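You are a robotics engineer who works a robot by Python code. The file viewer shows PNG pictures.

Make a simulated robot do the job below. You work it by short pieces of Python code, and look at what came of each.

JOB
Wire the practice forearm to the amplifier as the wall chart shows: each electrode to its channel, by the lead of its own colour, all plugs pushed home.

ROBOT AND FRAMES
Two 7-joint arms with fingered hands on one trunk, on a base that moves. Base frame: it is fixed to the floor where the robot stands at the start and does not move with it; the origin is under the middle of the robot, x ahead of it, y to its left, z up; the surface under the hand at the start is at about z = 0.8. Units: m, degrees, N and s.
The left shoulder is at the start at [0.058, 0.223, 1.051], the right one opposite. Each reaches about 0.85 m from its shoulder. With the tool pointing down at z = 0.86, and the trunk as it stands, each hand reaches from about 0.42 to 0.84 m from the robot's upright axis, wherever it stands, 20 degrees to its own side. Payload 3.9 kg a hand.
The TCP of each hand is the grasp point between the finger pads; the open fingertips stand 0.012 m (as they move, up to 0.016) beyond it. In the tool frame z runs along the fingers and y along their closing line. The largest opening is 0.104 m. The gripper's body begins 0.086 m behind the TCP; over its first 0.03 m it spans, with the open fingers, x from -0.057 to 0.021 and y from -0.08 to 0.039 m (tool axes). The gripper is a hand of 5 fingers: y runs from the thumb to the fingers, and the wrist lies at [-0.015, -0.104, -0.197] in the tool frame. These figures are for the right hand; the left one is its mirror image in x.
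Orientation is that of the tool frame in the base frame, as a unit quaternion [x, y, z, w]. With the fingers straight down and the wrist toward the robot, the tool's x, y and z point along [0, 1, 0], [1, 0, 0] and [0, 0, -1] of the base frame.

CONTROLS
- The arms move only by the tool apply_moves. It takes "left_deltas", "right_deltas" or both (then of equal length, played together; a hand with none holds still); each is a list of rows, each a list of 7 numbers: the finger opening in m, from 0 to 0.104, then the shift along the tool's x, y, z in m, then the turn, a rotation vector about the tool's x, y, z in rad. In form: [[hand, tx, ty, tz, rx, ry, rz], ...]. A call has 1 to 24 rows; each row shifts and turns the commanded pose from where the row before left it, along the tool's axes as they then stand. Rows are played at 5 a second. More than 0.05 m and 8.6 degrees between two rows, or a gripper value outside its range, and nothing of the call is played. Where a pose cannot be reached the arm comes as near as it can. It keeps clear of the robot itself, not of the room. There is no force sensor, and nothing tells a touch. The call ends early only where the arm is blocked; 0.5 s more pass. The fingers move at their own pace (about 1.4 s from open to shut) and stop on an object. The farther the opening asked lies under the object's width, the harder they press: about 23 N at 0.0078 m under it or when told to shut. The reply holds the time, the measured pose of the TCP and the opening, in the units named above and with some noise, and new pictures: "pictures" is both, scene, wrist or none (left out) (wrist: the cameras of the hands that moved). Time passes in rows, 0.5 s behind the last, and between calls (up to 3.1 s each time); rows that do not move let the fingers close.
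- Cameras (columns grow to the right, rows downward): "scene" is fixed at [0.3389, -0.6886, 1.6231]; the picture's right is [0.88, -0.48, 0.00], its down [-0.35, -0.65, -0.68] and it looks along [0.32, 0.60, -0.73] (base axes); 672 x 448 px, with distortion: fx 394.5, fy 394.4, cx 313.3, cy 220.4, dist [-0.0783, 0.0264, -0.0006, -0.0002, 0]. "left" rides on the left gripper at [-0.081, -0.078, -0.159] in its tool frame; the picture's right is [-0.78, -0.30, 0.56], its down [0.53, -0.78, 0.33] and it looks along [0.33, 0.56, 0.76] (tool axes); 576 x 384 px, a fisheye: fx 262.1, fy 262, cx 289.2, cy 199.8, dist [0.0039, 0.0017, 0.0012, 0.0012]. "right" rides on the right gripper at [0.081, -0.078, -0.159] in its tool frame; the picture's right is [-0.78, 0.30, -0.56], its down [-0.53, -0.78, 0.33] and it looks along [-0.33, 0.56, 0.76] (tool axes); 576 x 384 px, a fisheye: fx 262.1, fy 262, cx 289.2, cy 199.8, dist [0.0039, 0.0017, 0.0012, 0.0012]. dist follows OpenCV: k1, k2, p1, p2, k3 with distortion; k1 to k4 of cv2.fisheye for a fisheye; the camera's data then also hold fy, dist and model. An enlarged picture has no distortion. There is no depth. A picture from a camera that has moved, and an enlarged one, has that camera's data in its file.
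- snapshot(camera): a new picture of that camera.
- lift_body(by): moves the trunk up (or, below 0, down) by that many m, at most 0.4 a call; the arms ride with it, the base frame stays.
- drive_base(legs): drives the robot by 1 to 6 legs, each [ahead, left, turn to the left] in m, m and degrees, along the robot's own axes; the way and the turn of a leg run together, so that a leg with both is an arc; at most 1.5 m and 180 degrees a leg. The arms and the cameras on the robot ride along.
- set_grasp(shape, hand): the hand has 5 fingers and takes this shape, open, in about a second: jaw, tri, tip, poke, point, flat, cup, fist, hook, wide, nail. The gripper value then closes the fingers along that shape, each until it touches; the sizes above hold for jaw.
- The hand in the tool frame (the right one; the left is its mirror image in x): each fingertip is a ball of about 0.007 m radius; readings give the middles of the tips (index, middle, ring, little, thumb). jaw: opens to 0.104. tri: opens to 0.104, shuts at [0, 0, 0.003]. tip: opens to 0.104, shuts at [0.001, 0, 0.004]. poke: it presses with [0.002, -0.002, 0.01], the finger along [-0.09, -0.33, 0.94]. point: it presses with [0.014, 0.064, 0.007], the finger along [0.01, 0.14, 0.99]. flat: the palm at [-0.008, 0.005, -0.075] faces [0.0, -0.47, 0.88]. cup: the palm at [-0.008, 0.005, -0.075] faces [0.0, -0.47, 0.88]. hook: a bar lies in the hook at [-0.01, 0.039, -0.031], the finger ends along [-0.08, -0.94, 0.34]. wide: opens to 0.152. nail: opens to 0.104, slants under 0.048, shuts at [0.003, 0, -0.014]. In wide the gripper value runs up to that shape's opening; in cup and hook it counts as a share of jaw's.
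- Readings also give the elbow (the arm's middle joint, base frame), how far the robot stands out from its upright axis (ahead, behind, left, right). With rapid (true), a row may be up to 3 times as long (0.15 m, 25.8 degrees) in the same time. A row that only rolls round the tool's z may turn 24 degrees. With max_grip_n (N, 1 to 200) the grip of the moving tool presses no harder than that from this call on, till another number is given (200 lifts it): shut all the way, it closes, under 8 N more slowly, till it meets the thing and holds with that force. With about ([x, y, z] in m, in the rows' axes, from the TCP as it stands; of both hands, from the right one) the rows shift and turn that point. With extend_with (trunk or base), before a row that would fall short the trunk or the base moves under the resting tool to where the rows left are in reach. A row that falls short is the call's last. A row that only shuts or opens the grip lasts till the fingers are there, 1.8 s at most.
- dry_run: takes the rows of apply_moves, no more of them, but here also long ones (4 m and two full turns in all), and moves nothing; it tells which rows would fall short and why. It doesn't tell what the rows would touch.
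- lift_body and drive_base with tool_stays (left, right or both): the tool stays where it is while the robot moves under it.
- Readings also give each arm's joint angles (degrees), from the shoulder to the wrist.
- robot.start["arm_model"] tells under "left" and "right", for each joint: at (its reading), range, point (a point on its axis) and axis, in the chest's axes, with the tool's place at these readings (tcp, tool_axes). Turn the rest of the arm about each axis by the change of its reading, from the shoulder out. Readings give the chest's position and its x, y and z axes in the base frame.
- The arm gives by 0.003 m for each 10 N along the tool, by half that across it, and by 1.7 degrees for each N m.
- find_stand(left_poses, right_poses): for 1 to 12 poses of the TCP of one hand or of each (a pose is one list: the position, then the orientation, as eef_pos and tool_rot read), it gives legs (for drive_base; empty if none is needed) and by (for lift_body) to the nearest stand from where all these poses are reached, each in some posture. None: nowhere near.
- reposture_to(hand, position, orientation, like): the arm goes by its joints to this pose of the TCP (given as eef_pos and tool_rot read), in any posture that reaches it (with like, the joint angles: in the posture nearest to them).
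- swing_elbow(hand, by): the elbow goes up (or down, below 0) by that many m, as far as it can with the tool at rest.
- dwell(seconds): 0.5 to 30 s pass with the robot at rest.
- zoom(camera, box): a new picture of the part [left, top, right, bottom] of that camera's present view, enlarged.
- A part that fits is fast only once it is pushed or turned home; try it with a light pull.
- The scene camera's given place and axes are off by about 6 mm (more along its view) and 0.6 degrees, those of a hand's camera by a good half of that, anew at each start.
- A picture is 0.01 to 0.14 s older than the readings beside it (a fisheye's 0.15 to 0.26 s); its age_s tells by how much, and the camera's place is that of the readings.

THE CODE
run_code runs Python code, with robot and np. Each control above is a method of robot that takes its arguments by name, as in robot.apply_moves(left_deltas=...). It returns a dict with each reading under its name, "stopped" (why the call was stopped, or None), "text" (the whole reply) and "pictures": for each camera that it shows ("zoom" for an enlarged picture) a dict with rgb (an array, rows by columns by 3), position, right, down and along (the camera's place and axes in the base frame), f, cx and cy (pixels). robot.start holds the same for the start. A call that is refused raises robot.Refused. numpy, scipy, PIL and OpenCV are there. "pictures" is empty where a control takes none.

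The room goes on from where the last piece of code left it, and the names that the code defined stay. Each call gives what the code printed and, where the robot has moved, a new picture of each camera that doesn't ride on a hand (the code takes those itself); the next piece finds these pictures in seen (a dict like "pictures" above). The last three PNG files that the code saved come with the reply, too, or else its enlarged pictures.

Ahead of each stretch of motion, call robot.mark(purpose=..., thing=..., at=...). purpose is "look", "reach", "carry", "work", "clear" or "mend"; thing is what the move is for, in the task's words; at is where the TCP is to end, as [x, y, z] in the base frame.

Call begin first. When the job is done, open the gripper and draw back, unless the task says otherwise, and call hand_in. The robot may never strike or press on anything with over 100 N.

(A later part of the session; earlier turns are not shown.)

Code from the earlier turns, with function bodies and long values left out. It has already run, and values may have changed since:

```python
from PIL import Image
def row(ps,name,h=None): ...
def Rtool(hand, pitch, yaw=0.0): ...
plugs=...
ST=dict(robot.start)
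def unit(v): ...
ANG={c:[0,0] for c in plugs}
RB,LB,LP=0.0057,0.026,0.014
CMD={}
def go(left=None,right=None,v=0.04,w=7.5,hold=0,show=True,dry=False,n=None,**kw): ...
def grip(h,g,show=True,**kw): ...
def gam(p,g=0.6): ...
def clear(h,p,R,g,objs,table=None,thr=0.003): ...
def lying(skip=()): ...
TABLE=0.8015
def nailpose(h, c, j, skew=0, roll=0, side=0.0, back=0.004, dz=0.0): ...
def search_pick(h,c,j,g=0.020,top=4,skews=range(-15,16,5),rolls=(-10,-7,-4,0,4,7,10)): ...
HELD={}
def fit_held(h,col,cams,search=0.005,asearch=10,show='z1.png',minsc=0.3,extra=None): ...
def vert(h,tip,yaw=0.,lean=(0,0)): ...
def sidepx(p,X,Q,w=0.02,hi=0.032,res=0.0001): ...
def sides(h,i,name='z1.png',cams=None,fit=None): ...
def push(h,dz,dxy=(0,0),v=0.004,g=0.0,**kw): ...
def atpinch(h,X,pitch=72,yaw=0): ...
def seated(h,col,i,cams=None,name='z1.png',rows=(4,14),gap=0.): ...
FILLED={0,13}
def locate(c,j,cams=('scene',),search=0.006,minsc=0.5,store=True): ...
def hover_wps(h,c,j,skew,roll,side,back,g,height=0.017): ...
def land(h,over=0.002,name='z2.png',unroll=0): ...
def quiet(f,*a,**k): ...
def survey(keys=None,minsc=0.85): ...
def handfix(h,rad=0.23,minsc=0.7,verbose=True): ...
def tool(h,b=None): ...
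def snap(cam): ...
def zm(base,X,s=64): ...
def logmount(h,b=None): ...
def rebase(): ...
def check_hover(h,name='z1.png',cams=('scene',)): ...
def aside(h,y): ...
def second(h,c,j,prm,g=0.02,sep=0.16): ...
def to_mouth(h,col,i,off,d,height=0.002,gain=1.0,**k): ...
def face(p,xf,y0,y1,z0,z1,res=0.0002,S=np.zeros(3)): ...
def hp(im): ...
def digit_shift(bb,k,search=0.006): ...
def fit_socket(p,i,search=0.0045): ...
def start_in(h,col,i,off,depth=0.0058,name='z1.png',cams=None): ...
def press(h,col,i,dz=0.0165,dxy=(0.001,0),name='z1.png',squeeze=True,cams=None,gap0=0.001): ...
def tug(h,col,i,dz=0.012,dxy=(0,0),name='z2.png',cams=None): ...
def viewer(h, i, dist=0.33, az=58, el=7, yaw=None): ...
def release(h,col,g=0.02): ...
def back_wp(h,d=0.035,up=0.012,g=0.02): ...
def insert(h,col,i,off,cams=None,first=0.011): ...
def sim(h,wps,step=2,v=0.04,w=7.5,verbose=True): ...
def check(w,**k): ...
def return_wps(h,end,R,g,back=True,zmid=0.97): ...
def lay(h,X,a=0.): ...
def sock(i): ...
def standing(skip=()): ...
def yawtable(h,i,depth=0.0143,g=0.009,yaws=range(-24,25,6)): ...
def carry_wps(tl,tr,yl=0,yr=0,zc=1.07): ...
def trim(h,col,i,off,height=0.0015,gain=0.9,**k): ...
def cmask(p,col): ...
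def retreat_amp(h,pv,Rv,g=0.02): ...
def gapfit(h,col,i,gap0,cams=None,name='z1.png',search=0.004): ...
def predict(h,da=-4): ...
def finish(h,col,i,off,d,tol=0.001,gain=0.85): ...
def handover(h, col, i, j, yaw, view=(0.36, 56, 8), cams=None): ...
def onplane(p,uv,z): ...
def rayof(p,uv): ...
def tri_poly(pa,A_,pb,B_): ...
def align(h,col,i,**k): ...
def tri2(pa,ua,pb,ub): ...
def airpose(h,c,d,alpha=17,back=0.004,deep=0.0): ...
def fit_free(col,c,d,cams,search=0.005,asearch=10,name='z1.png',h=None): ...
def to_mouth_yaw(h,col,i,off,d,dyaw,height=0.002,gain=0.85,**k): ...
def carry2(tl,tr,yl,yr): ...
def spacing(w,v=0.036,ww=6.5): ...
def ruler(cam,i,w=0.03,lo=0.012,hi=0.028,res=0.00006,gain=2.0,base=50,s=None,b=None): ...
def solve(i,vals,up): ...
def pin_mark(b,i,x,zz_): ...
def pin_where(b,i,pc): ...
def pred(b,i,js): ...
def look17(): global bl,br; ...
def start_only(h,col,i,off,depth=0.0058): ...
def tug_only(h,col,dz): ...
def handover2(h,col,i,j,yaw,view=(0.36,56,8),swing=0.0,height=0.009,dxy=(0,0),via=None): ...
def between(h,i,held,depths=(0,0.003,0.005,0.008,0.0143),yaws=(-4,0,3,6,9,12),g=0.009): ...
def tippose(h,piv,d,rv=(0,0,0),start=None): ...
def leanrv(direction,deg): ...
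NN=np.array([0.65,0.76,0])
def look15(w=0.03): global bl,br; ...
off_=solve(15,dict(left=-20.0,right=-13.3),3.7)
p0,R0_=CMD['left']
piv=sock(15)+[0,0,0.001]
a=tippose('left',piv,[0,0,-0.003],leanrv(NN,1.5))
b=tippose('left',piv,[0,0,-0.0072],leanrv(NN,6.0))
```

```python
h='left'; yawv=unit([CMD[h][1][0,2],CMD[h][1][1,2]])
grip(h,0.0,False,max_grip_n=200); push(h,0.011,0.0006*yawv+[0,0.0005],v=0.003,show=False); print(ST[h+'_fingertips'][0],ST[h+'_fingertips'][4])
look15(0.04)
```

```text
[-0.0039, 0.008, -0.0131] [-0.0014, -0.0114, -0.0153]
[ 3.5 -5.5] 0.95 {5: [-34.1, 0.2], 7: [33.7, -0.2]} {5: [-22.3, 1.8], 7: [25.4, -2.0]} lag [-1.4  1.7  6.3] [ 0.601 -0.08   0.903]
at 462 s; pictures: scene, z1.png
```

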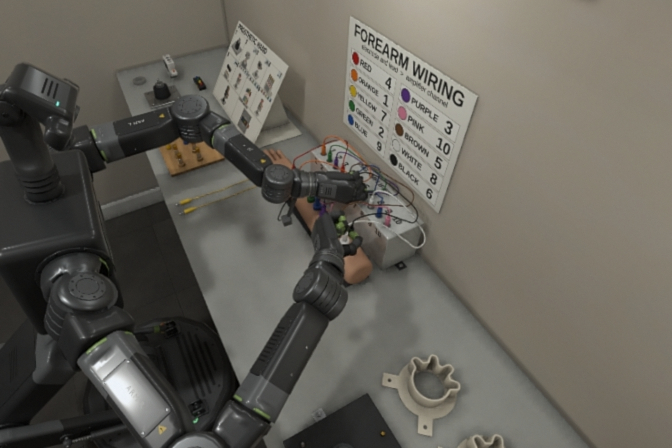

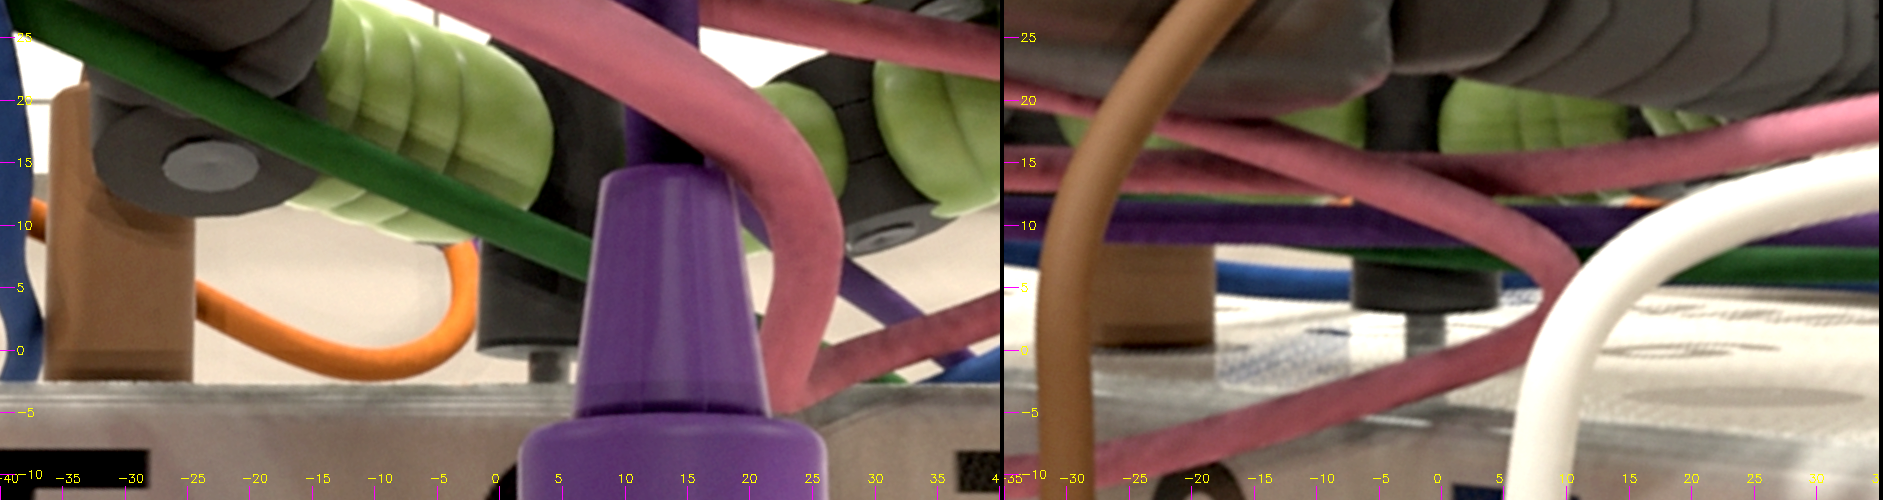

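```python
push(h,0.009,0.0003*yawv,v=0.003,show=False)
look15(0.04)
```

```text
[ 4.1 -6.1] 0.73 {5: [-34.1, 0.2], 7: [33.7, -0.2]} {5: [-22.3, 1.8], 7: [25.4, -2.0]} lag [-1.1  3.1  8.6] [ 0.601 -0.08   0.894]
at 463 s; pictures: scene, z1.png
```

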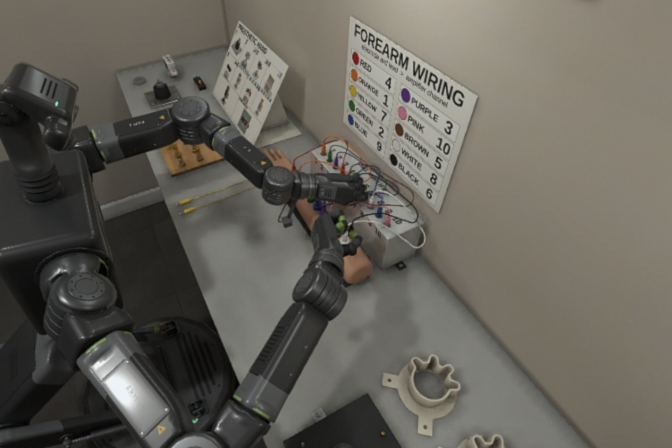

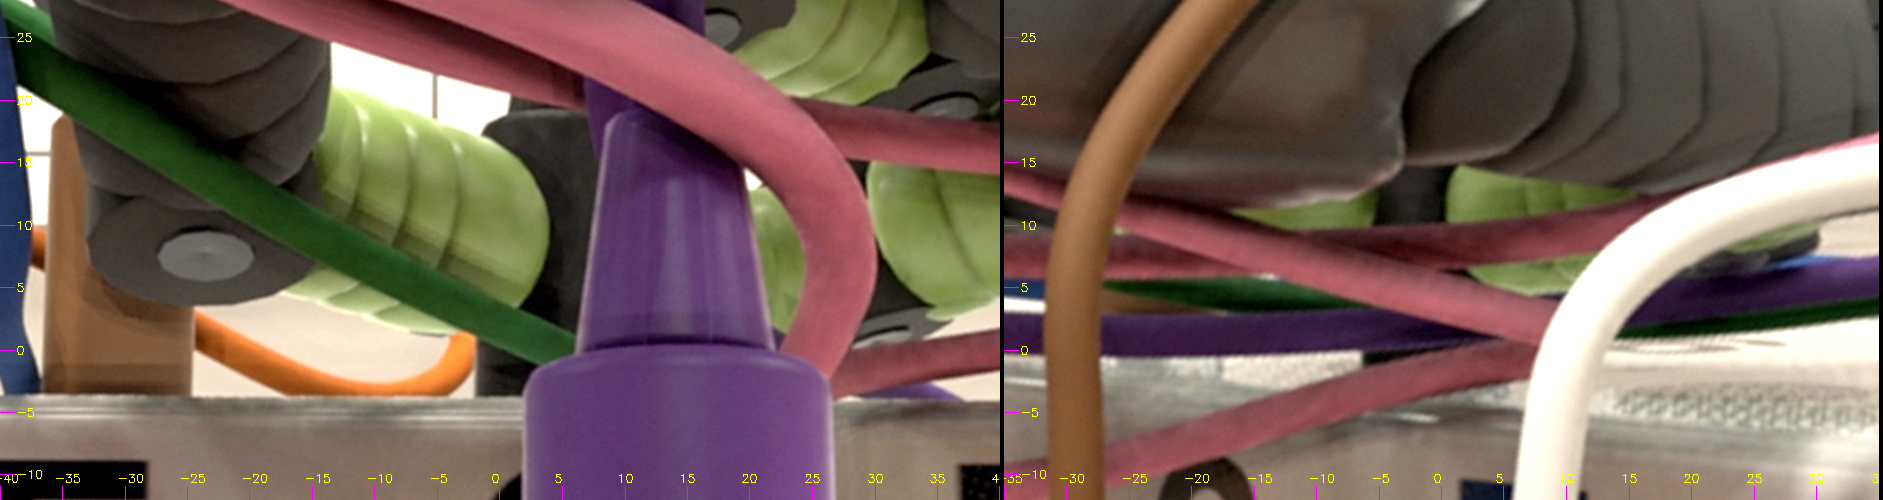

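```python
tug_only('left','black',0.012)
look15(0.04)
```

```text
lag [0.4 1.7 0.7]
[2.5 0.2] 0.95 {5: [-34.2, 0.2], 7: [33.7, -0.2]} {5: [-22.3, 1.8], 7: [25.4, -2.0]} lag [0.4 1.7 0.7] [ 0.602 -0.079  0.904]
at 465 s; pictures: scene, z1.png
```

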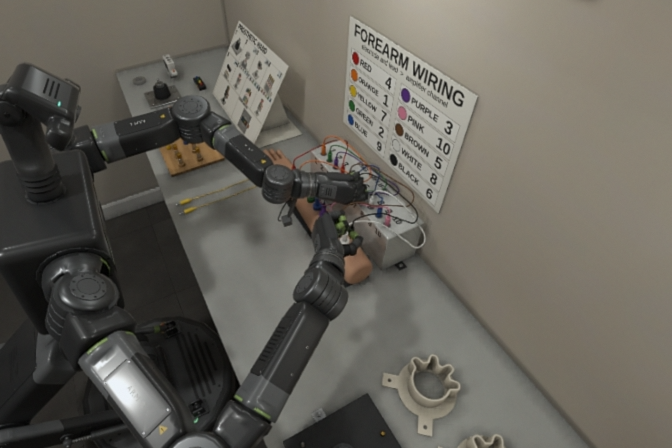

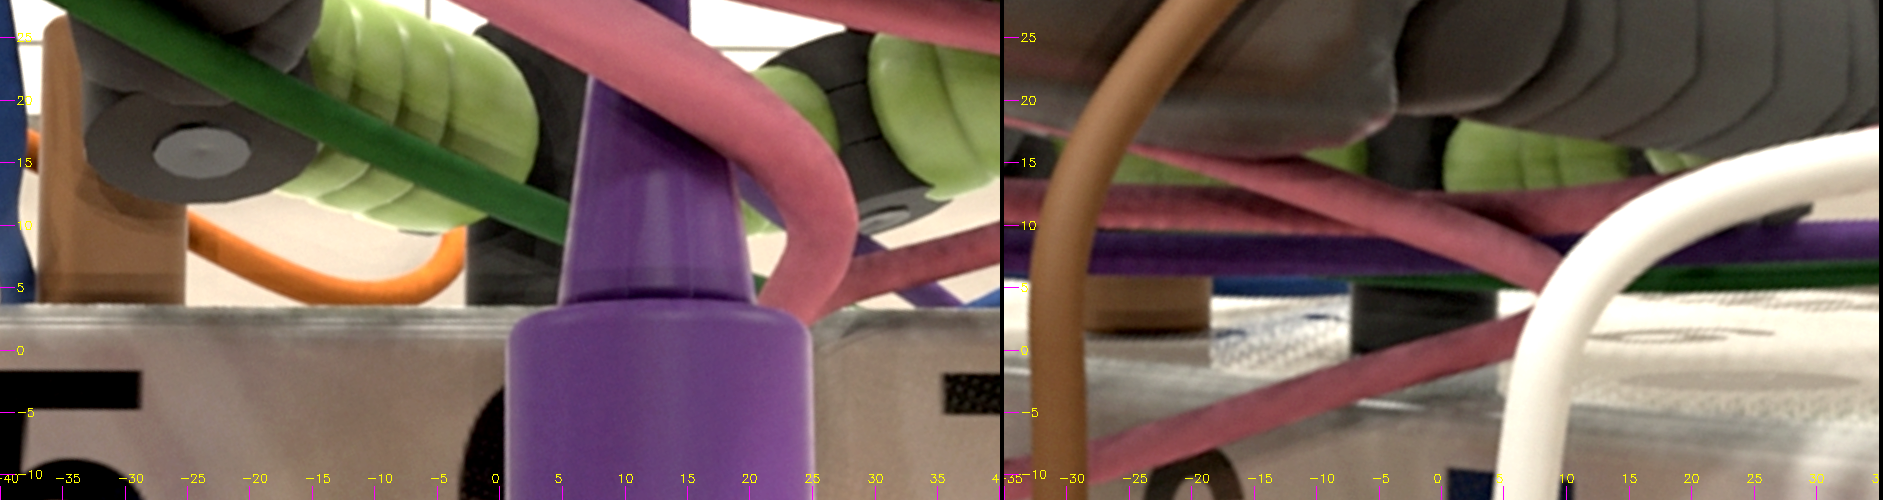

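```python
pv,Rv=viewer('left',9,0.36,56,8); o=sim('left',retreat_amp('left',pv,Rv)); assert o[:,10].min()>0.95 and o[:,5].max()<-15
off_,d_=handover2('left','black',15,9,15)
```

```text
left end q [ 108.   34. -100.  117.   17.  -32.    4.] j6 max -26 j5 11..25 j7 2..18 max err mm 0.0 lowest elbow [0.47 0.22 1.06] max step 11
right centre [ 6.7  0.4 -8. ] alpha 18.1 skew 2.2 miss mm [0.6, 3.0] scores [0.76, 0.93]
left end q [ 108.   34. -100.  117.   17.  -32.    4.] j6 max -26 j5 11..25 j7 2..18 max err mm 0.0 lowest elbow [0.47 0.22 1.06] max step 11
right end q [  66.   64.  -54.  101.  119.  -32. -124.] j6 max -29 j5 118..124 j7 -124..-118 max err mm 0.0 lowest elbow [ 0.28 -0.5   0.97] max step 3
left p [ 0.6429 -0.0352  0.9722] gap 0.0208 elbow z 1.08 q [106  34 -99 118  18 -33   1] | err mm [-0.5  2.2  0.9] deg [ 0.1 -0.3 -0.1]
right p [ 0.6983 -0.219   0.9308] gap 0.0068 elbow z 0.97 q [  64   65  -52  102  119  -32 -124] | err mm [-0.3  0.5 -1.2] deg [ 0.1  0.2 -0.2]
right centre [ 6.9 -0.3 -8.2] alpha 18.5 skew 3.6 miss mm [0.3, 1.6] scores [0.92, 1.1]
  right: tip right of hole -0.80 mm, up 8.7 mm; socket shift [0.6 0.2]
  left: tip right of hole -1.90 mm, up 8.0 mm; socket shift [ 2.1 -1.2]
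right tip-hole mm [0.98 1.97 8.42] lean deg [0.  1.5] miss [0.2, 0.3] model tip [-0.3  0.1  8.6]
at 470 s; pictures: scene, z3.png, z2.png, z1.png
```

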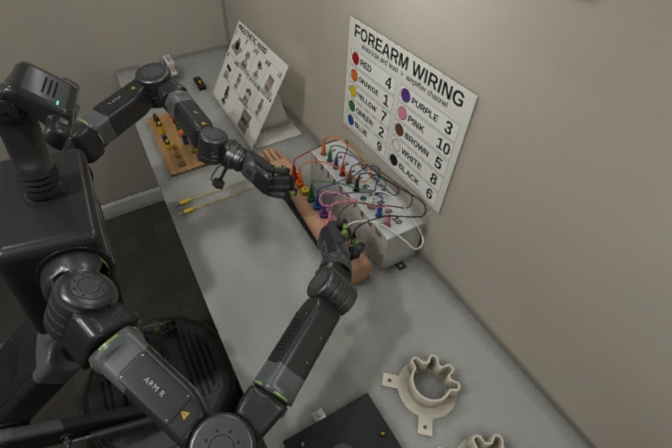

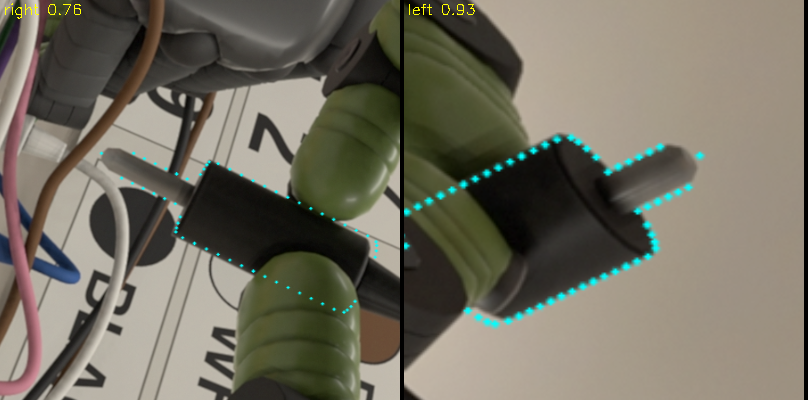

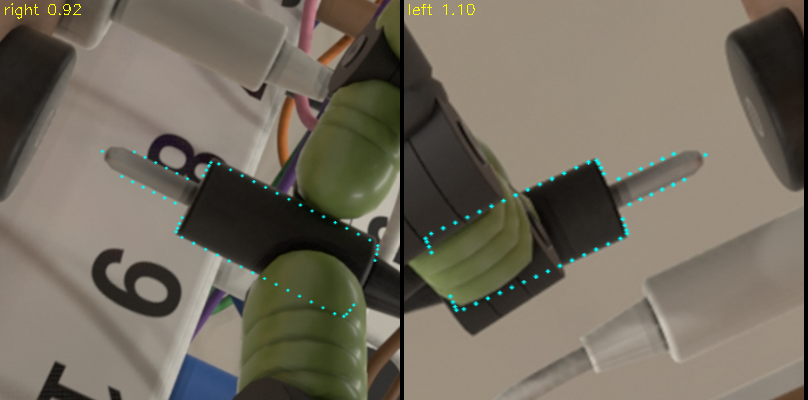

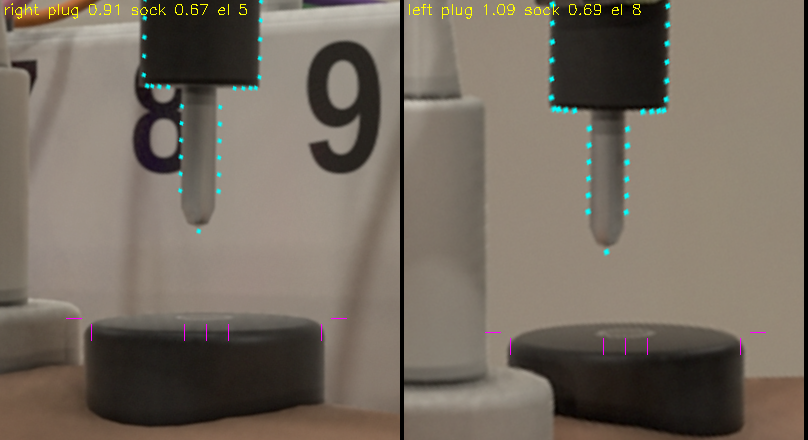

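```python
off_,d_,res=finish('right','black',9,off_,d_)
```

```text
right: tip right of hole -0.50 mm, up 3.1 mm; socket shift [ 0.7 -0.5]
  left: tip right of hole -0.10 mm, up 2.3 mm; socket shift [ 2.1 -1.1]
right tip-hole mm [-0.16  0.47  2.75] lean deg [0.2 0.5] miss [0.3, 0.3] model tip [-1.5 -1.6  2.5]
gap mm [(11.1, 0.55), (10.7, 0.5)] top leans toward x,y [-0.9  0.9] lag [-2.4 -0.1  1.4]
[0.0037, 0.0093, -0.0152] [0.0011, -0.0114, -0.0141]
gap mm [(4.6, 0.43), (4.0, 0.5)] top leans toward x,y [1.5 1.5] lag [-2.1  1.3  3.4]
[0.0037, 0.0093, -0.0152] [0.0011, -0.0114, -0.0141]
gap mm [(-0.7, 0.4), (-0.5, 0.35)] top leans toward x,y [0.4 1.4] lag [-0.7  1.9  5.5]
at 476 s; pictures: scene, z3.png, z1.png, z2.png
```

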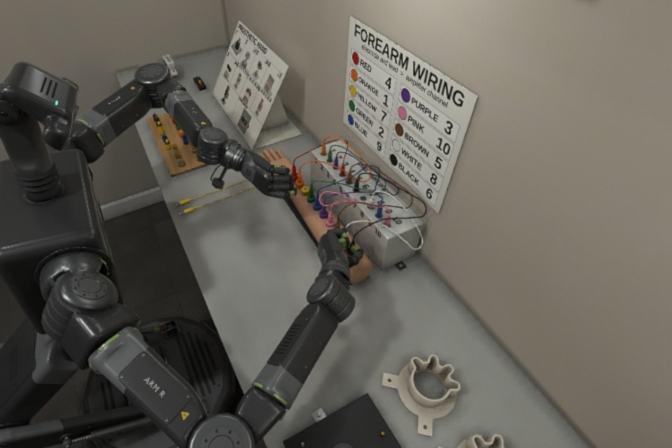

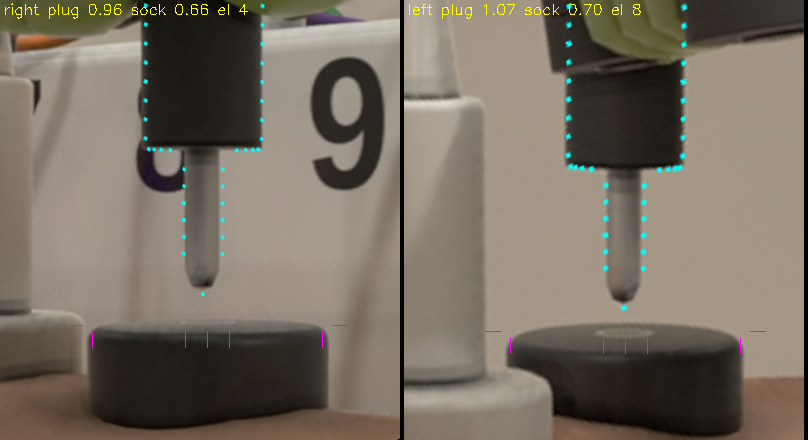

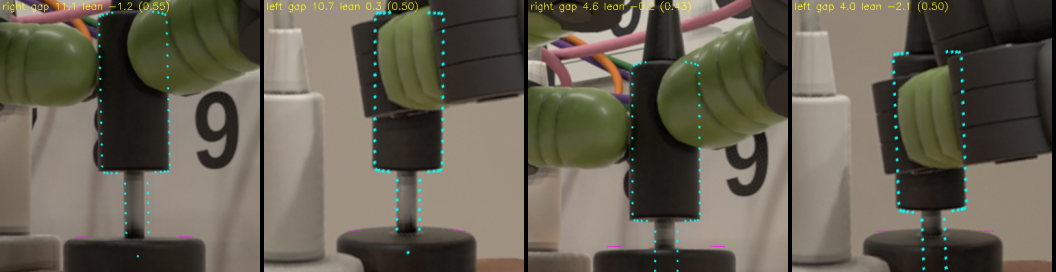

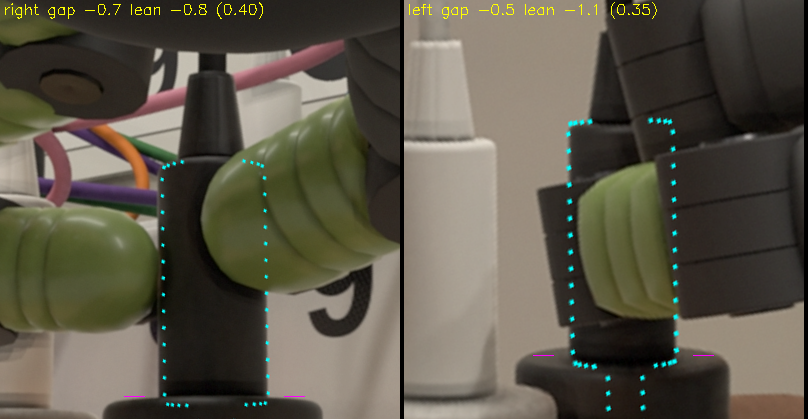

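```python
a=ruler('left',9,w=0.025,res=0.00009,base=0,gain=3.0)
tug_only('right','black',0.0092)
row([a,ruler('left',9,w=0.025,res=0.00009,base=0,gain=3.0),ruler('right',9,w=0.02,res=0.00009,base=0,gain=3.0)],'z1.png')
survey([('yellow',0),('yellow',1)],minsc=0.7)
for k in (('yellow',0),('yellow',1)): print(k,np.round(plugs[k[0]][k[1]],4),round(np.degrees(ANG[k[0]][k[1]]),1))
search_pick('left','yellow',0,0.018,top=3); search_pick('right','yellow',1,0.018,top=3)
Image.fromarray(gam(zm(snap('scene'),np.array([0.77,-0.09,0.95]),110),0.7)).save('z2.png')
```

```text
lag [-0.1  1.5 -2.1]
survey {('yellow', 0): [-0.1, 0.0], ('yellow', 1): [-0.2, -0.1]}
('yellow', 0) [0.3905 0.2168] 2.7
('yellow', 1) [0.3912 0.1759] 2.7
cost,skew,roll,side,back,target mm,others mm [0.9, 0.0, 7.0, 0.002, 0.005, 2.46, 1.3719]
cost,skew,roll,side,back,target mm,others mm [1.0, 0.0, 7.0, 0.002, 0.003, 2.46, 1.371]
cost,skew,roll,side,back,target mm,others mm [1.0, 0.0, 10.0, 0.0, 0.005, 3.7945, 1.9443]
cost,skew,roll,side,back,target mm,others mm [0.9, 0.0, 7.0, 0.002, 0.005, 2.46, 1.3713]
cost,skew,roll,side,back,target mm,others mm [1.0, 0.0, 7.0, 0.002, 0.003, 2.46, 1.3704]
cost,skew,roll,side,back,target mm,others mm [1.0, 0.0, 10.0, 0.0, 0.005, 3.7945, 1.9439]
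at 477 s; pictures: scene, z1.png, z2.png
```

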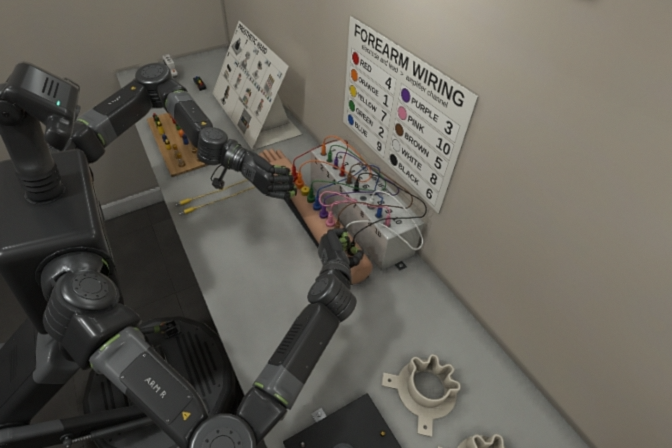

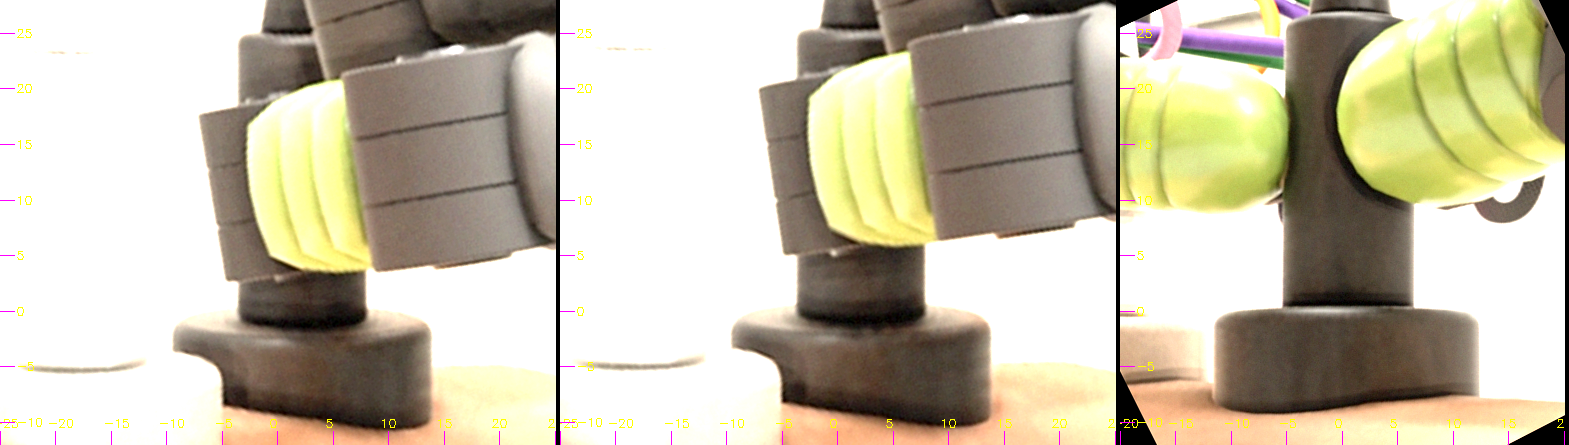

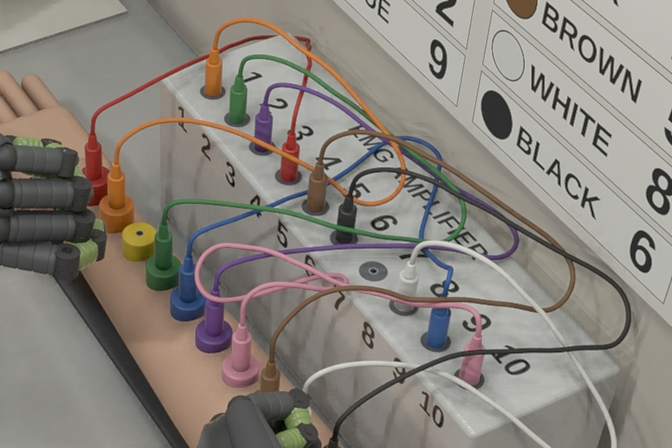

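```python
p,R=hover_wps('right','yellow',1,0,6,0.0015,0.0055,0.018)
print(clear('right',*nailpose('right','yellow',1,0,6,0.0015,0.0055),0.018,lying([('yellow',1)]),TABLE,0.002))
w=dict(right=return_wps('right',p,R,0.018,back=True),left=return_wps('left',np.array([0.47,0.355,0.94]),Rtool('left',-12,0),0.022,back=False,zmid=0.985))
w['left'][0]=(w['left'][0][0]+[0,0.02,0],)+w['left'][0][1:]
oL=sim('left',w['left']); oR=sim('right',w['right']); spacing(w)
assert oL[:,10].min()>0.95 and oR[:,10].min()>0.89
release('right','black',0.019); FILLED.add(9)
robot.mark(purpose='reach',thing='yellow lead, right plug',at=list(p-[0,0,0.017]))
go(**w,w=7)
check_hover('right')
```

```text
[('idist', ('yellow', 0), 'body', np.float64(0.8)), ('imid', ('yellow', 0), 'body', np.float64(0.4)), ('tprox', 'table', np.float64(1.3))]
left end q [ 129.   76. -112.   97.  136.  -92.  -63.] j6 max -29 j5 29..136 j7 -63..1 max err mm 0.0 lowest elbow [0.24 0.54 1.1 ] max step 17
right end q [ 75.   7. -77.  99.  91. -62.  -4.] j6 max -28 j5 77..122 j7 -128..-1 max err mm 0.0 lowest elbow [ 0.45 -0.24  0.92] max step 23
[[-0.04, 0.24, 0.06], [-0.03, 0.26, 0.05], [-0.02, 0.25, 0.04], [-0.01, 0.21, 0.02], [0.01, 0.19, 0.02], [0.03, 0.16, 0.03], [0.06, 0.14, 0.05], [0.09, 0.12, 0.08], [0.09, 0.14, 0.1], [0.08, 0.18, 0.13]]
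left p [0.4688 0.354  0.9392] gap 0.0220 elbow z 1.11 q [ 137   75 -121   97  138  -90  -64] | err mm [-1.2 -1.  -0.8] deg [-0.2 -0.1  0. ]
right p [0.3923 0.1765 0.813 ] gap 0.0184 elbow z 0.93 q [ 77   8 -78 100  92 -60  -4] | err mm [-1.3  0.4 -0.4] deg [-0.   0.1 -0. ]
  right yellow 1 [0.3928 0.175 ] ang 3.0 score 0.93
  scene yellow 1 [0.3912 0.176 ] ang 2.8 score 0.84
right to go mm [  1.8  -1.1 -16.6] tipgap 0.0195
at 484 s; pictures: scene, z1.png
```

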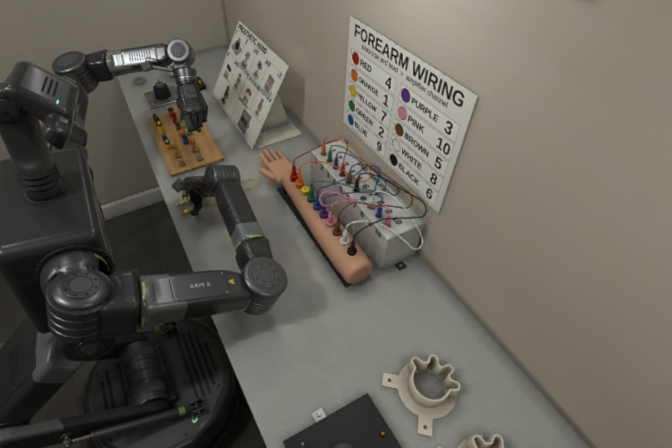

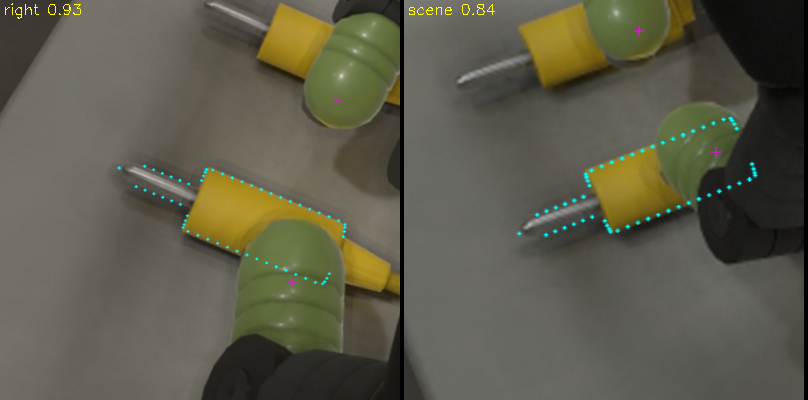

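```python
fs=land('right',over=0.0025)
if fs[0]['s']>0.7:
    locate('yellow',0,('left','right'))
    p,R=hover_wps('left','yellow',0,0,0,0,0.0055,0.022); p0,R0_=CMD['left']
    w={'right':aside('right',p[1]-0.165),'left':[(p0+(p-p0)*0.1,R,0.022,0.006),(p+[0.004,0.012,0.03],R,0.022),(p,R,0.022,0.02)]}
    oL=sim('left',w['left']); oR=sim('right',w['right']); assert oL[:,10].min()>0.945
    second('left','yellow',0,(0,0,0,0.0055),g=0.022,sep=0.165)
```

```text
landed lag mm [-1.7  1.   1.6]
right grip 0.0 reads 0.0061 tips 0.0077 [0.0032, 0.0091, -0.0126] [0.0029, -0.0128, -0.015] t 486.7
tipgap 0.0077
right centre [ 7.4  0.6 -7.8] alpha 20.8 skew -1.5 miss mm [0.1, 0.5, 0.1] scores [0.88, 0.62, 0.96]
  left yellow 0 [0.3908 0.2151] ang 0.2 score 0.93
  right yellow 0 [0.3916 0.2201] ang 2.3 score 0.71
left end q [ 122.   68. -129.  121.  133.  -58.  -51.] j6 max -58 j5 133..142 j7 -64..-50 max err mm 0.0 lowest elbow [0.28 0.53 1.09] max step 7
right end q [ 86.  21. -69. 103. 105. -78. -22.] j6 max -63 j5 96..105 j7 -22..-5 max err mm 0.0 lowest elbow [ 0.45 -0.26  0.94] max step 7
left p [0.3932 0.2187 0.8119] gap 0.0220 elbow z 1.08 q [ 115   69 -121  121  130  -60  -49] | err mm [-0.5  1.  -0.1] deg [ 0.1  0.2 -0.1]
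right p [0.4548 0.0537 0.8859] gap 0.0064 elbow z 0.99 q [ 86  21 -69 103 105 -78 -22] | err mm [-0.7  1.   0.9] deg [0.3 0.2 0.2]
  left yellow 0 [0.3914 0.2156] ang -1.7 score 0.94
  scene yellow 0 [0.3905 0.2177] ang -0.0 score 0.75
left to go mm [  0.5  -2.1 -18.2] tipgap 0.0228
at 491 s; pictures: scene, z2.png, z1.png
```

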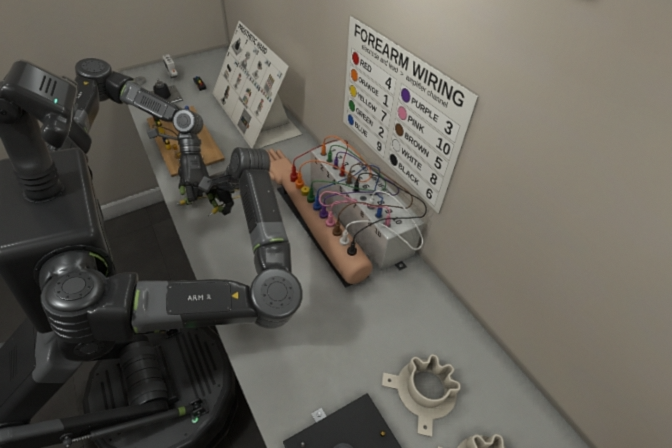

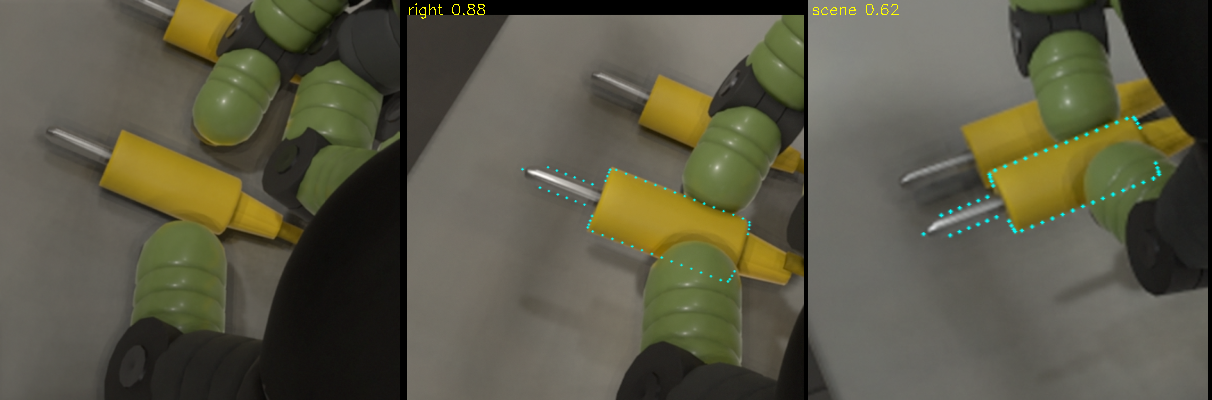

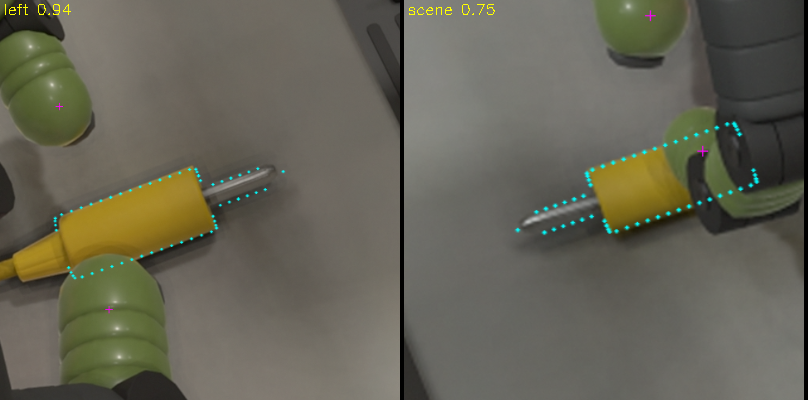

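```python
fs=land('left',over=0.002)
predict('left'); predict('right',-6)
def between2(h,i,depths=(0,0.0045),leans=(0,4,6,8),yaws=(-3,0,2,4,6,9),g=0.009):
    s=1 if h=='left' else -1
    objs={j:(sock(j)+[0,0,LB/2],np.array([0,0,-1.])) for j in (i-1,i+1)}
    for dep in depths:
      for le in leans:
        out=[]
        for y in yaws:
            p,R=vert(h,sock(i)-[0,0,dep],s*y,(np.tan(np.radians(le)),0)); c=clear(h,p,R,g,objs,None,0.02)
            out.append('%d: i %.1f t %.1f'%(s*y,min([x[3] for x in c if x[0][0]!='t']+[20]),min([x[3] for x in c if x[0][0]=='t']+[20])))
        print(' depth',dep,'lean',le,' | '.join(out))
print(HELD); between2('left',2); between2('right',16)
```

```text
landed lag mm [-0.9 -0.1  2. ]
left grip 0.0 reads 0.0062 tips 0.0074 [-0.0046, 0.0092, -0.0135] [-0.0029, -0.0124, -0.0154] t 493.5
tipgap 0.0074
left centre [ -7.4  -2.1 -11.5] alpha 20.8 skew -5.7 miss mm [0.1, 0.7, 0.6] scores [0.82, 1.14, 1.1]
{'right': (array([ 0.0075,  0.0006, -0.0083]), array([ 0.9663, -0.0266,  0.2561])), 'left': (array([-0.0075, -0.0021, -0.0118]), array([-0.9526, -0.0989,  0.2878]))}
 depth 0 lean 0 -3: i -3.1 t -7.1 | 0: i -4.1 t -5.4 | 2: i -4.6 t -4.2 | 4: i -4.9 t -3.0 | 6: i -5.1 t -1.8 | 9: i -4.9 t -0.1
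 depth 0 lean 4 -3: i -1.1 t -4.9 | 0: i -2.4 t -3.1 | 2: i -3.3 t -2.0 | 4: i -3.9 t -0.8 | 6: i -4.5 t 0.4 | 9: i -4.9 t 1.9
 depth 0 lean 6 -3: i 0.0 t -3.8 | 0: i -1.4 t -2.0 | 2: i -2.3 t -0.9 | 4: i -3.1 t 0.3 | 6: i -3.8 t 1.2 | 9: i -4.5 t 2.5
 depth 0 lean 8 -3: i 1.2 t -2.7 | 0: i -0.3 t -1.0 | 2: i -1.2 t 0.2 | 4: i -2.1 t 1.0 | 6: i -2.9 t 1.8 | 9: i -3.9 t 3.1
 depth 0.0045 lean 0 -3: i -3.4 t -7.1 | 0: i -4.6 t -5.5 | 2: i -5.2 t -5.0 | 4: i -5.6 t -4.3 | 6: i -6.7 t -3.4 | 9: i -8.1 t -1.9
 depth 0.0045 lean 4 -3: i -1.2 t -5.7 | 0: i -2.6 t -4.7 | 2: i -3.5 t -3.8 | 4: i -4.3 t -2.9 | 6: i -4.9 t -1.8 | 9: i -5.8 t -0.2
 depth 0.0045 lean 6 -3: i -0.0 t -5.3 | 0: i -1.5 t -4.0 | 2: i -2.4 t -3.1 | 4: i -3.3 t -2.0 | 6: i -4.1 t -1.0 | 9: i -5.0 t 0.7
 depth 0.0045 lean 8 -3: i 1.1 t -4.6 | 0: i -0.3 t -3.2 | 2: i -1.3 t -2.2 | 4: i -2.2 t -1.1 | 6: i -3.0 t -0.0 | 9: i -4.2 t 1.6
 depth 0 lean 0 3: i 0.7 t -3.3 | 0: i -0.6 t -1.5 | -2: i -1.4 t -0.4 | -4: i -2.2 t 0.8 | -6: i -2.9 t 2.0 | -9: i -4.1 t 3.8
 depth 0 lean 4 3: i 2.8 t -0.9 | 0: i 1.4 t 0.9 | -2: i 0.5 t 2.1 | -4: i -0.4 t 3.3 | -6: i -1.2 t 4.5 | -9: i -2.4 t 6.2
 depth 0 lean 6 3: i 3.8 t 0.4 | 0: i 2.4 t 2.1 | -2: i 1.5 t 3.3 | -4: i 0.6 t 4.5 | -6: i -0.3 t 5.7 | -9: i -1.5 t 7.5
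 depth 0 lean 8 3: i 4.9 t 1.6 | 0: i 3.5 t 3.4 | -2: i 2.5 t 4.5 | -4: i 1.6 t 5.7 | -6: i 0.7 t 6.7 | -9: i -0.6 t 8.1
 depth 0.0045 lean 0 3: i 0.5 t -3.3 | 0: i -0.6 t -1.6 | -2: i -1.4 t -0.4 | -4: i -2.2 t 0.5 | -6: i -2.9 t 1.4 | -9: i -4.2 t 2.9
 depth 0.0045 lean 4 3: i 1.6 t -1.1 | 0: i 0.6 t 0.1 | -2: i -0.0 t 1.0 | -4: i -0.6 t 2.0 | -6: i -1.2 t 3.0 | -9: i -2.4 t 4.6
 depth 0.0045 lean 6 3: i 2.3 t -0.5 | 0: i 1.2 t 0.9 | -2: i 0.5 t 1.8 | -4: i -0.1 t 2.8 | -6: i -0.6 t 3.9 | -9: i -1.5 t 5.5
 depth 0.0045 lean 8 3: i 3.1 t 0.2 | 0: i 1.9 t 1.7 | -2: i 1.1 t 2.7 | -4: i 0.5 t 3.7 | -6: i -0.1 t 4.8 | -9: i -0.9 t 6.4
at 495 s; pictures: scene, z2.png
```

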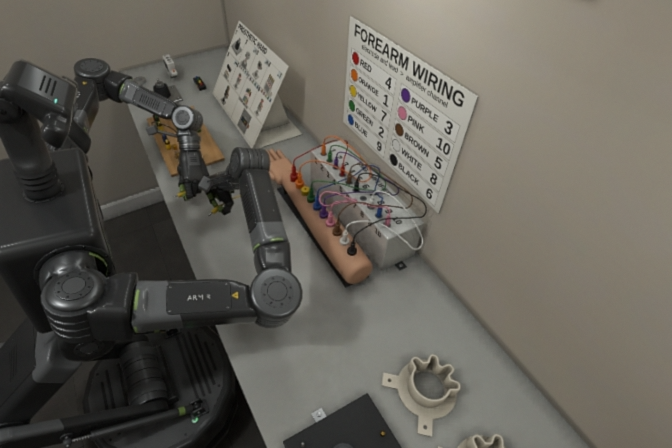

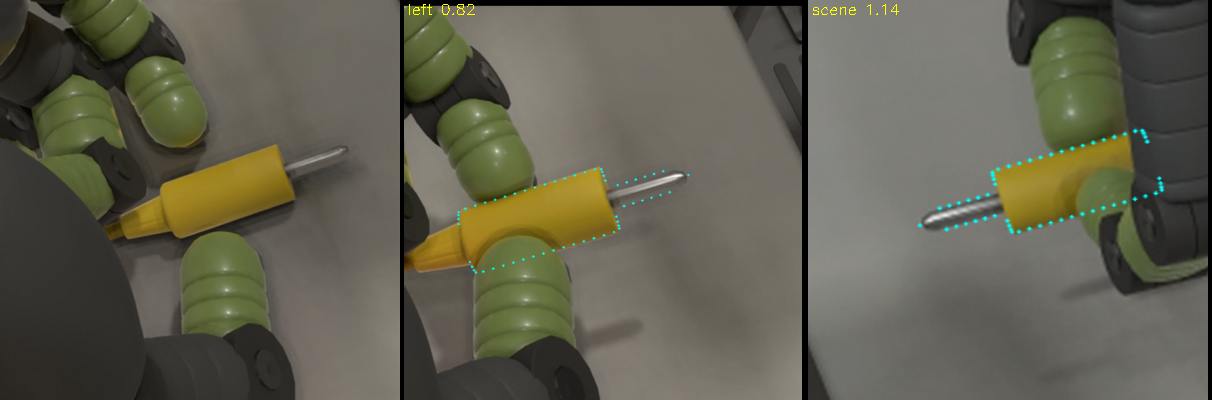

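```python
w=carry2(sock(2)+[0,0,0.009],np.array([0.652,-0.155,0.957]),3,12)
pL,RL=vert('left',sock(2)+[-0.004,0,0.008],3,(np.tan(np.radians(7)),0))
L=w['left']; L[2]=(np.array([0.59,L[2][0][1],1.04]),)+L[2][1:]; w['left']=L[:3]+[(pL+[-0.018,0,0.045],RL,0),(pL,RL,0,0.014)]
L=w['right']; L[1]=(L[1][0]+[0,-0.012,0],)+L[1][1:]; L[2]=(np.array([0.585,L[2][0][1]-0.005,1.05]),)+L[2][1:]; pR,RR=L[-1][:2]; w['right']=L[:3]+[(pR+[-0.012,0,0.022],RR,0),(pR,RR,0,0.007)]
for h in w: print(h,[np.round(x[0],3) for x in w[h]])
oL=sim('left',w['left']);oR=sim('right',w['right']); spacing(w,0.032,5.5)
print('cam L',np.round(pL+RL@np.array([-0.081,-0.078,-0.159]),3),'cam R',np.round(pR+RR@np.array([0.081,-0.078,-0.159]),3))
```

```text
left [array([0.414, 0.208, 0.892]), array([0.5  , 0.125, 1.025]), array([0.59 , 0.031, 1.04 ]), array([0.677, 0.015, 0.977]), array([0.695, 0.015, 0.932])]
right [array([0.475, 0.044, 0.955]), array([ 0.5  , -0.052,  1.025]), array([ 0.585, -0.142,  1.05 ]), array([ 0.65 , -0.154,  1.011]), array([ 0.662, -0.154,  0.989])]
left end q [  94.   35. -100.  113.  -14.  -43.   21.] j6 max -43 j5 -14..129 j7 -45..21 max err mm 0.0 lowest elbow [0.42 0.4  1.03] max step 19
right end q [ 66.  63. -50. 116.  88. -26. -87.] j6 max -26 j5 86..108 j7 -87..-15 max err mm 0.0 lowest elbow [ 0.29 -0.5   0.98] max step 11
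[[-0.06, 0.16, -0.06], [-0.05, 0.16, -0.04], [-0.02, 0.17, -0.01], [0.0, 0.17, 0.0], [0.01, 0.17, -0.0], [0.02, 0.17, -0.01], [0.02, 0.17, -0.02], [0.02, 0.17, -0.03], [0.03, 0.17, -0.04], [0.03, 0.17, -0.06]]
cam L [0.522 0.081 0.872] cam R [ 0.507 -0.265  0.95 ]
at 495 s; pictures: none, as the robot has not moved
```

```python
robot.mark(purpose='carry',thing='yellow lead, plug to the yellow electrode',at=list(pL))
go(**w,v=0.032,w=5.5)
fs=fit_held('left','yellow',['right'],show='z3.png')
off_,d_=align('left','yellow',2)
row([ruler('left',2,w=0.05,hi=0.06,res=0.00014,base=10,gain=1.6),ruler('right',2,w=0.05,hi=0.06,res=0.00014,base=10,gain=1.6)],'z2.png')
```

```text
left p [0.6934 0.0127 0.9338] gap 0.0054 elbow z 1.04 q [  99   35 -104  114  -14  -45   25] | err mm [-1.3 -2.   1.3] deg [0.1 0.3 0.2]
right p [ 0.6608 -0.1531  0.9883] gap 0.0064 elbow z 0.98 q [ 67  63 -50 118  86 -26 -84] | err mm [-1.1  0.6 -1.1] deg [-0.1 -0.1 -0.2]
left centre [ -7.5  -3.2 -11.4] alpha 18.2 skew -3.5 miss mm [0.0, 0.1] scores [1.09, 1.13]
  left: tip right of hole 0.50 mm, up 11.2 mm; socket shift [ 1.1 -1.2]
  right: tip right of hole -2.00 mm, up 10.6 mm; socket shift [-0.7 -1.3]
left tip-hole mm [-2.18  0.3  10.92] lean deg [ 8.4 -1.9] miss [0.1, 0.0] model tip [-3.3 -0.4  9.8]
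at 502 s; pictures: scene, z3.png, z1.png, z2.png
```

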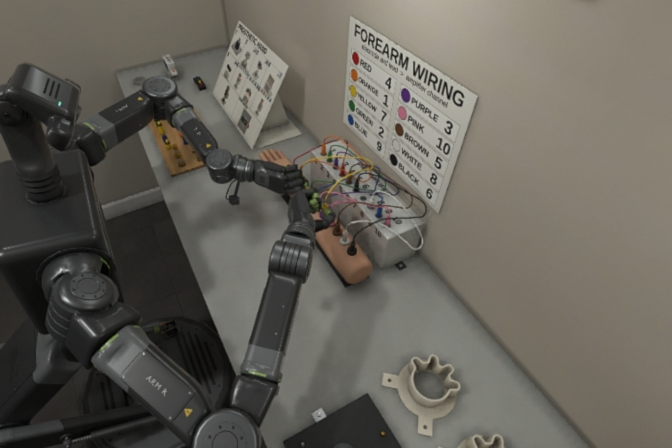

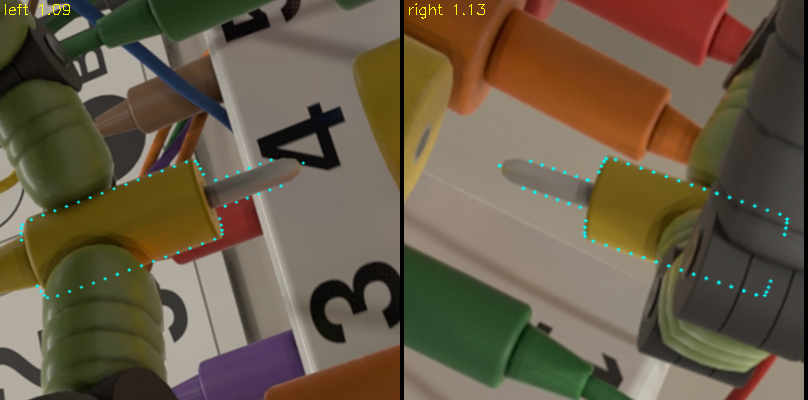

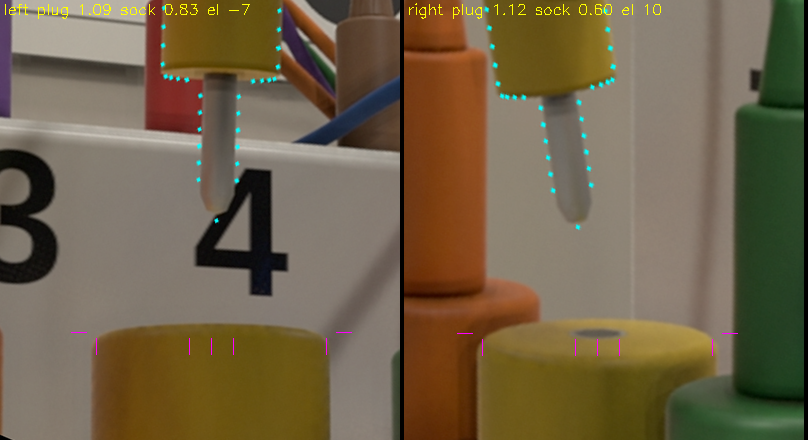

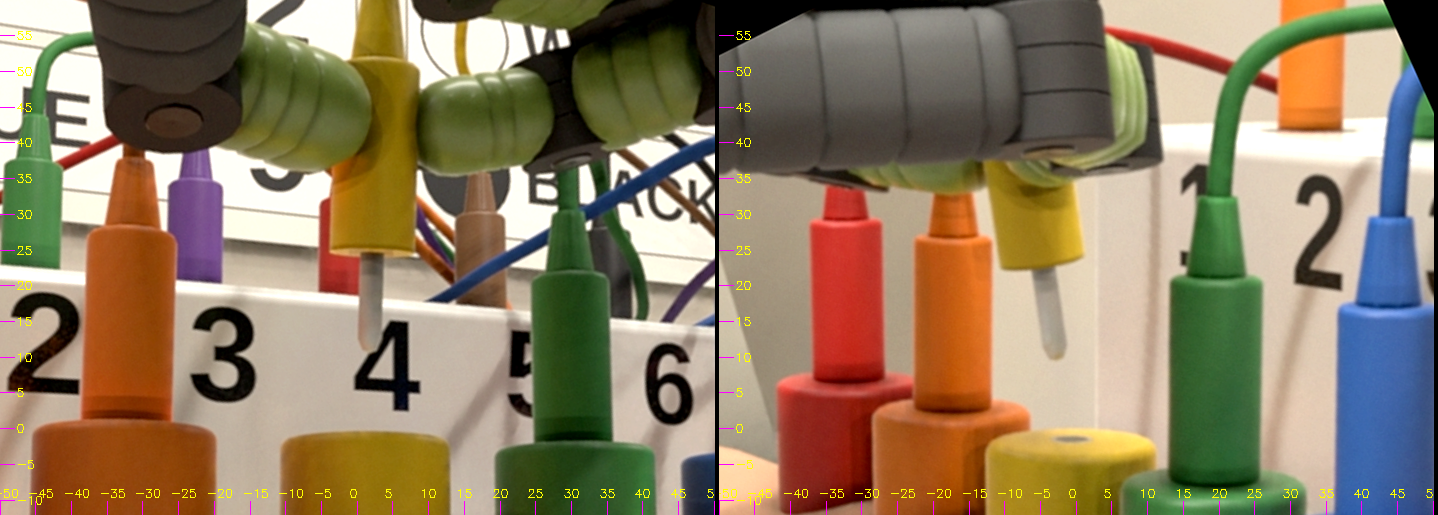

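```python
p,R=tippose('left',sock(2)+off_,[-off_[0]*1.0,-off_[1],-(off_[2]-0.002)],np.array([1.6,0,0])+[0,0.6,0])
go(left=[(p,R,0)],v=0.005,w=3,show=False)
off_,d_=align('left','yellow',2)
row([ruler('left',2,w=0.05,hi=0.06,res=0.00014,base=10,gain=1.6),ruler('right',2,w=0.05,hi=0.06,res=0.00014,base=10,gain=1.6)],'z2.png')
Image.fromarray(gam(zm(snap('scene'),sock(2)+[0,0,0.02],45),0.7)).save('z3.png')
```

```text
left: tip right of hole -0.10 mm, up 3.9 mm; socket shift [ 1.  -3.1]
  right: tip right of hole -0.10 mm, up 3.4 mm; socket shift [-1.2 -0.8]
left tip-hole mm [-0.01  0.13  3.67] lean deg [ 8.5 -0.7] miss [0.3, 0.3] model tip [-1.1 -0.5  0.6]
at 503 s; pictures: scene, z1.png, z2.png, z3.png
```

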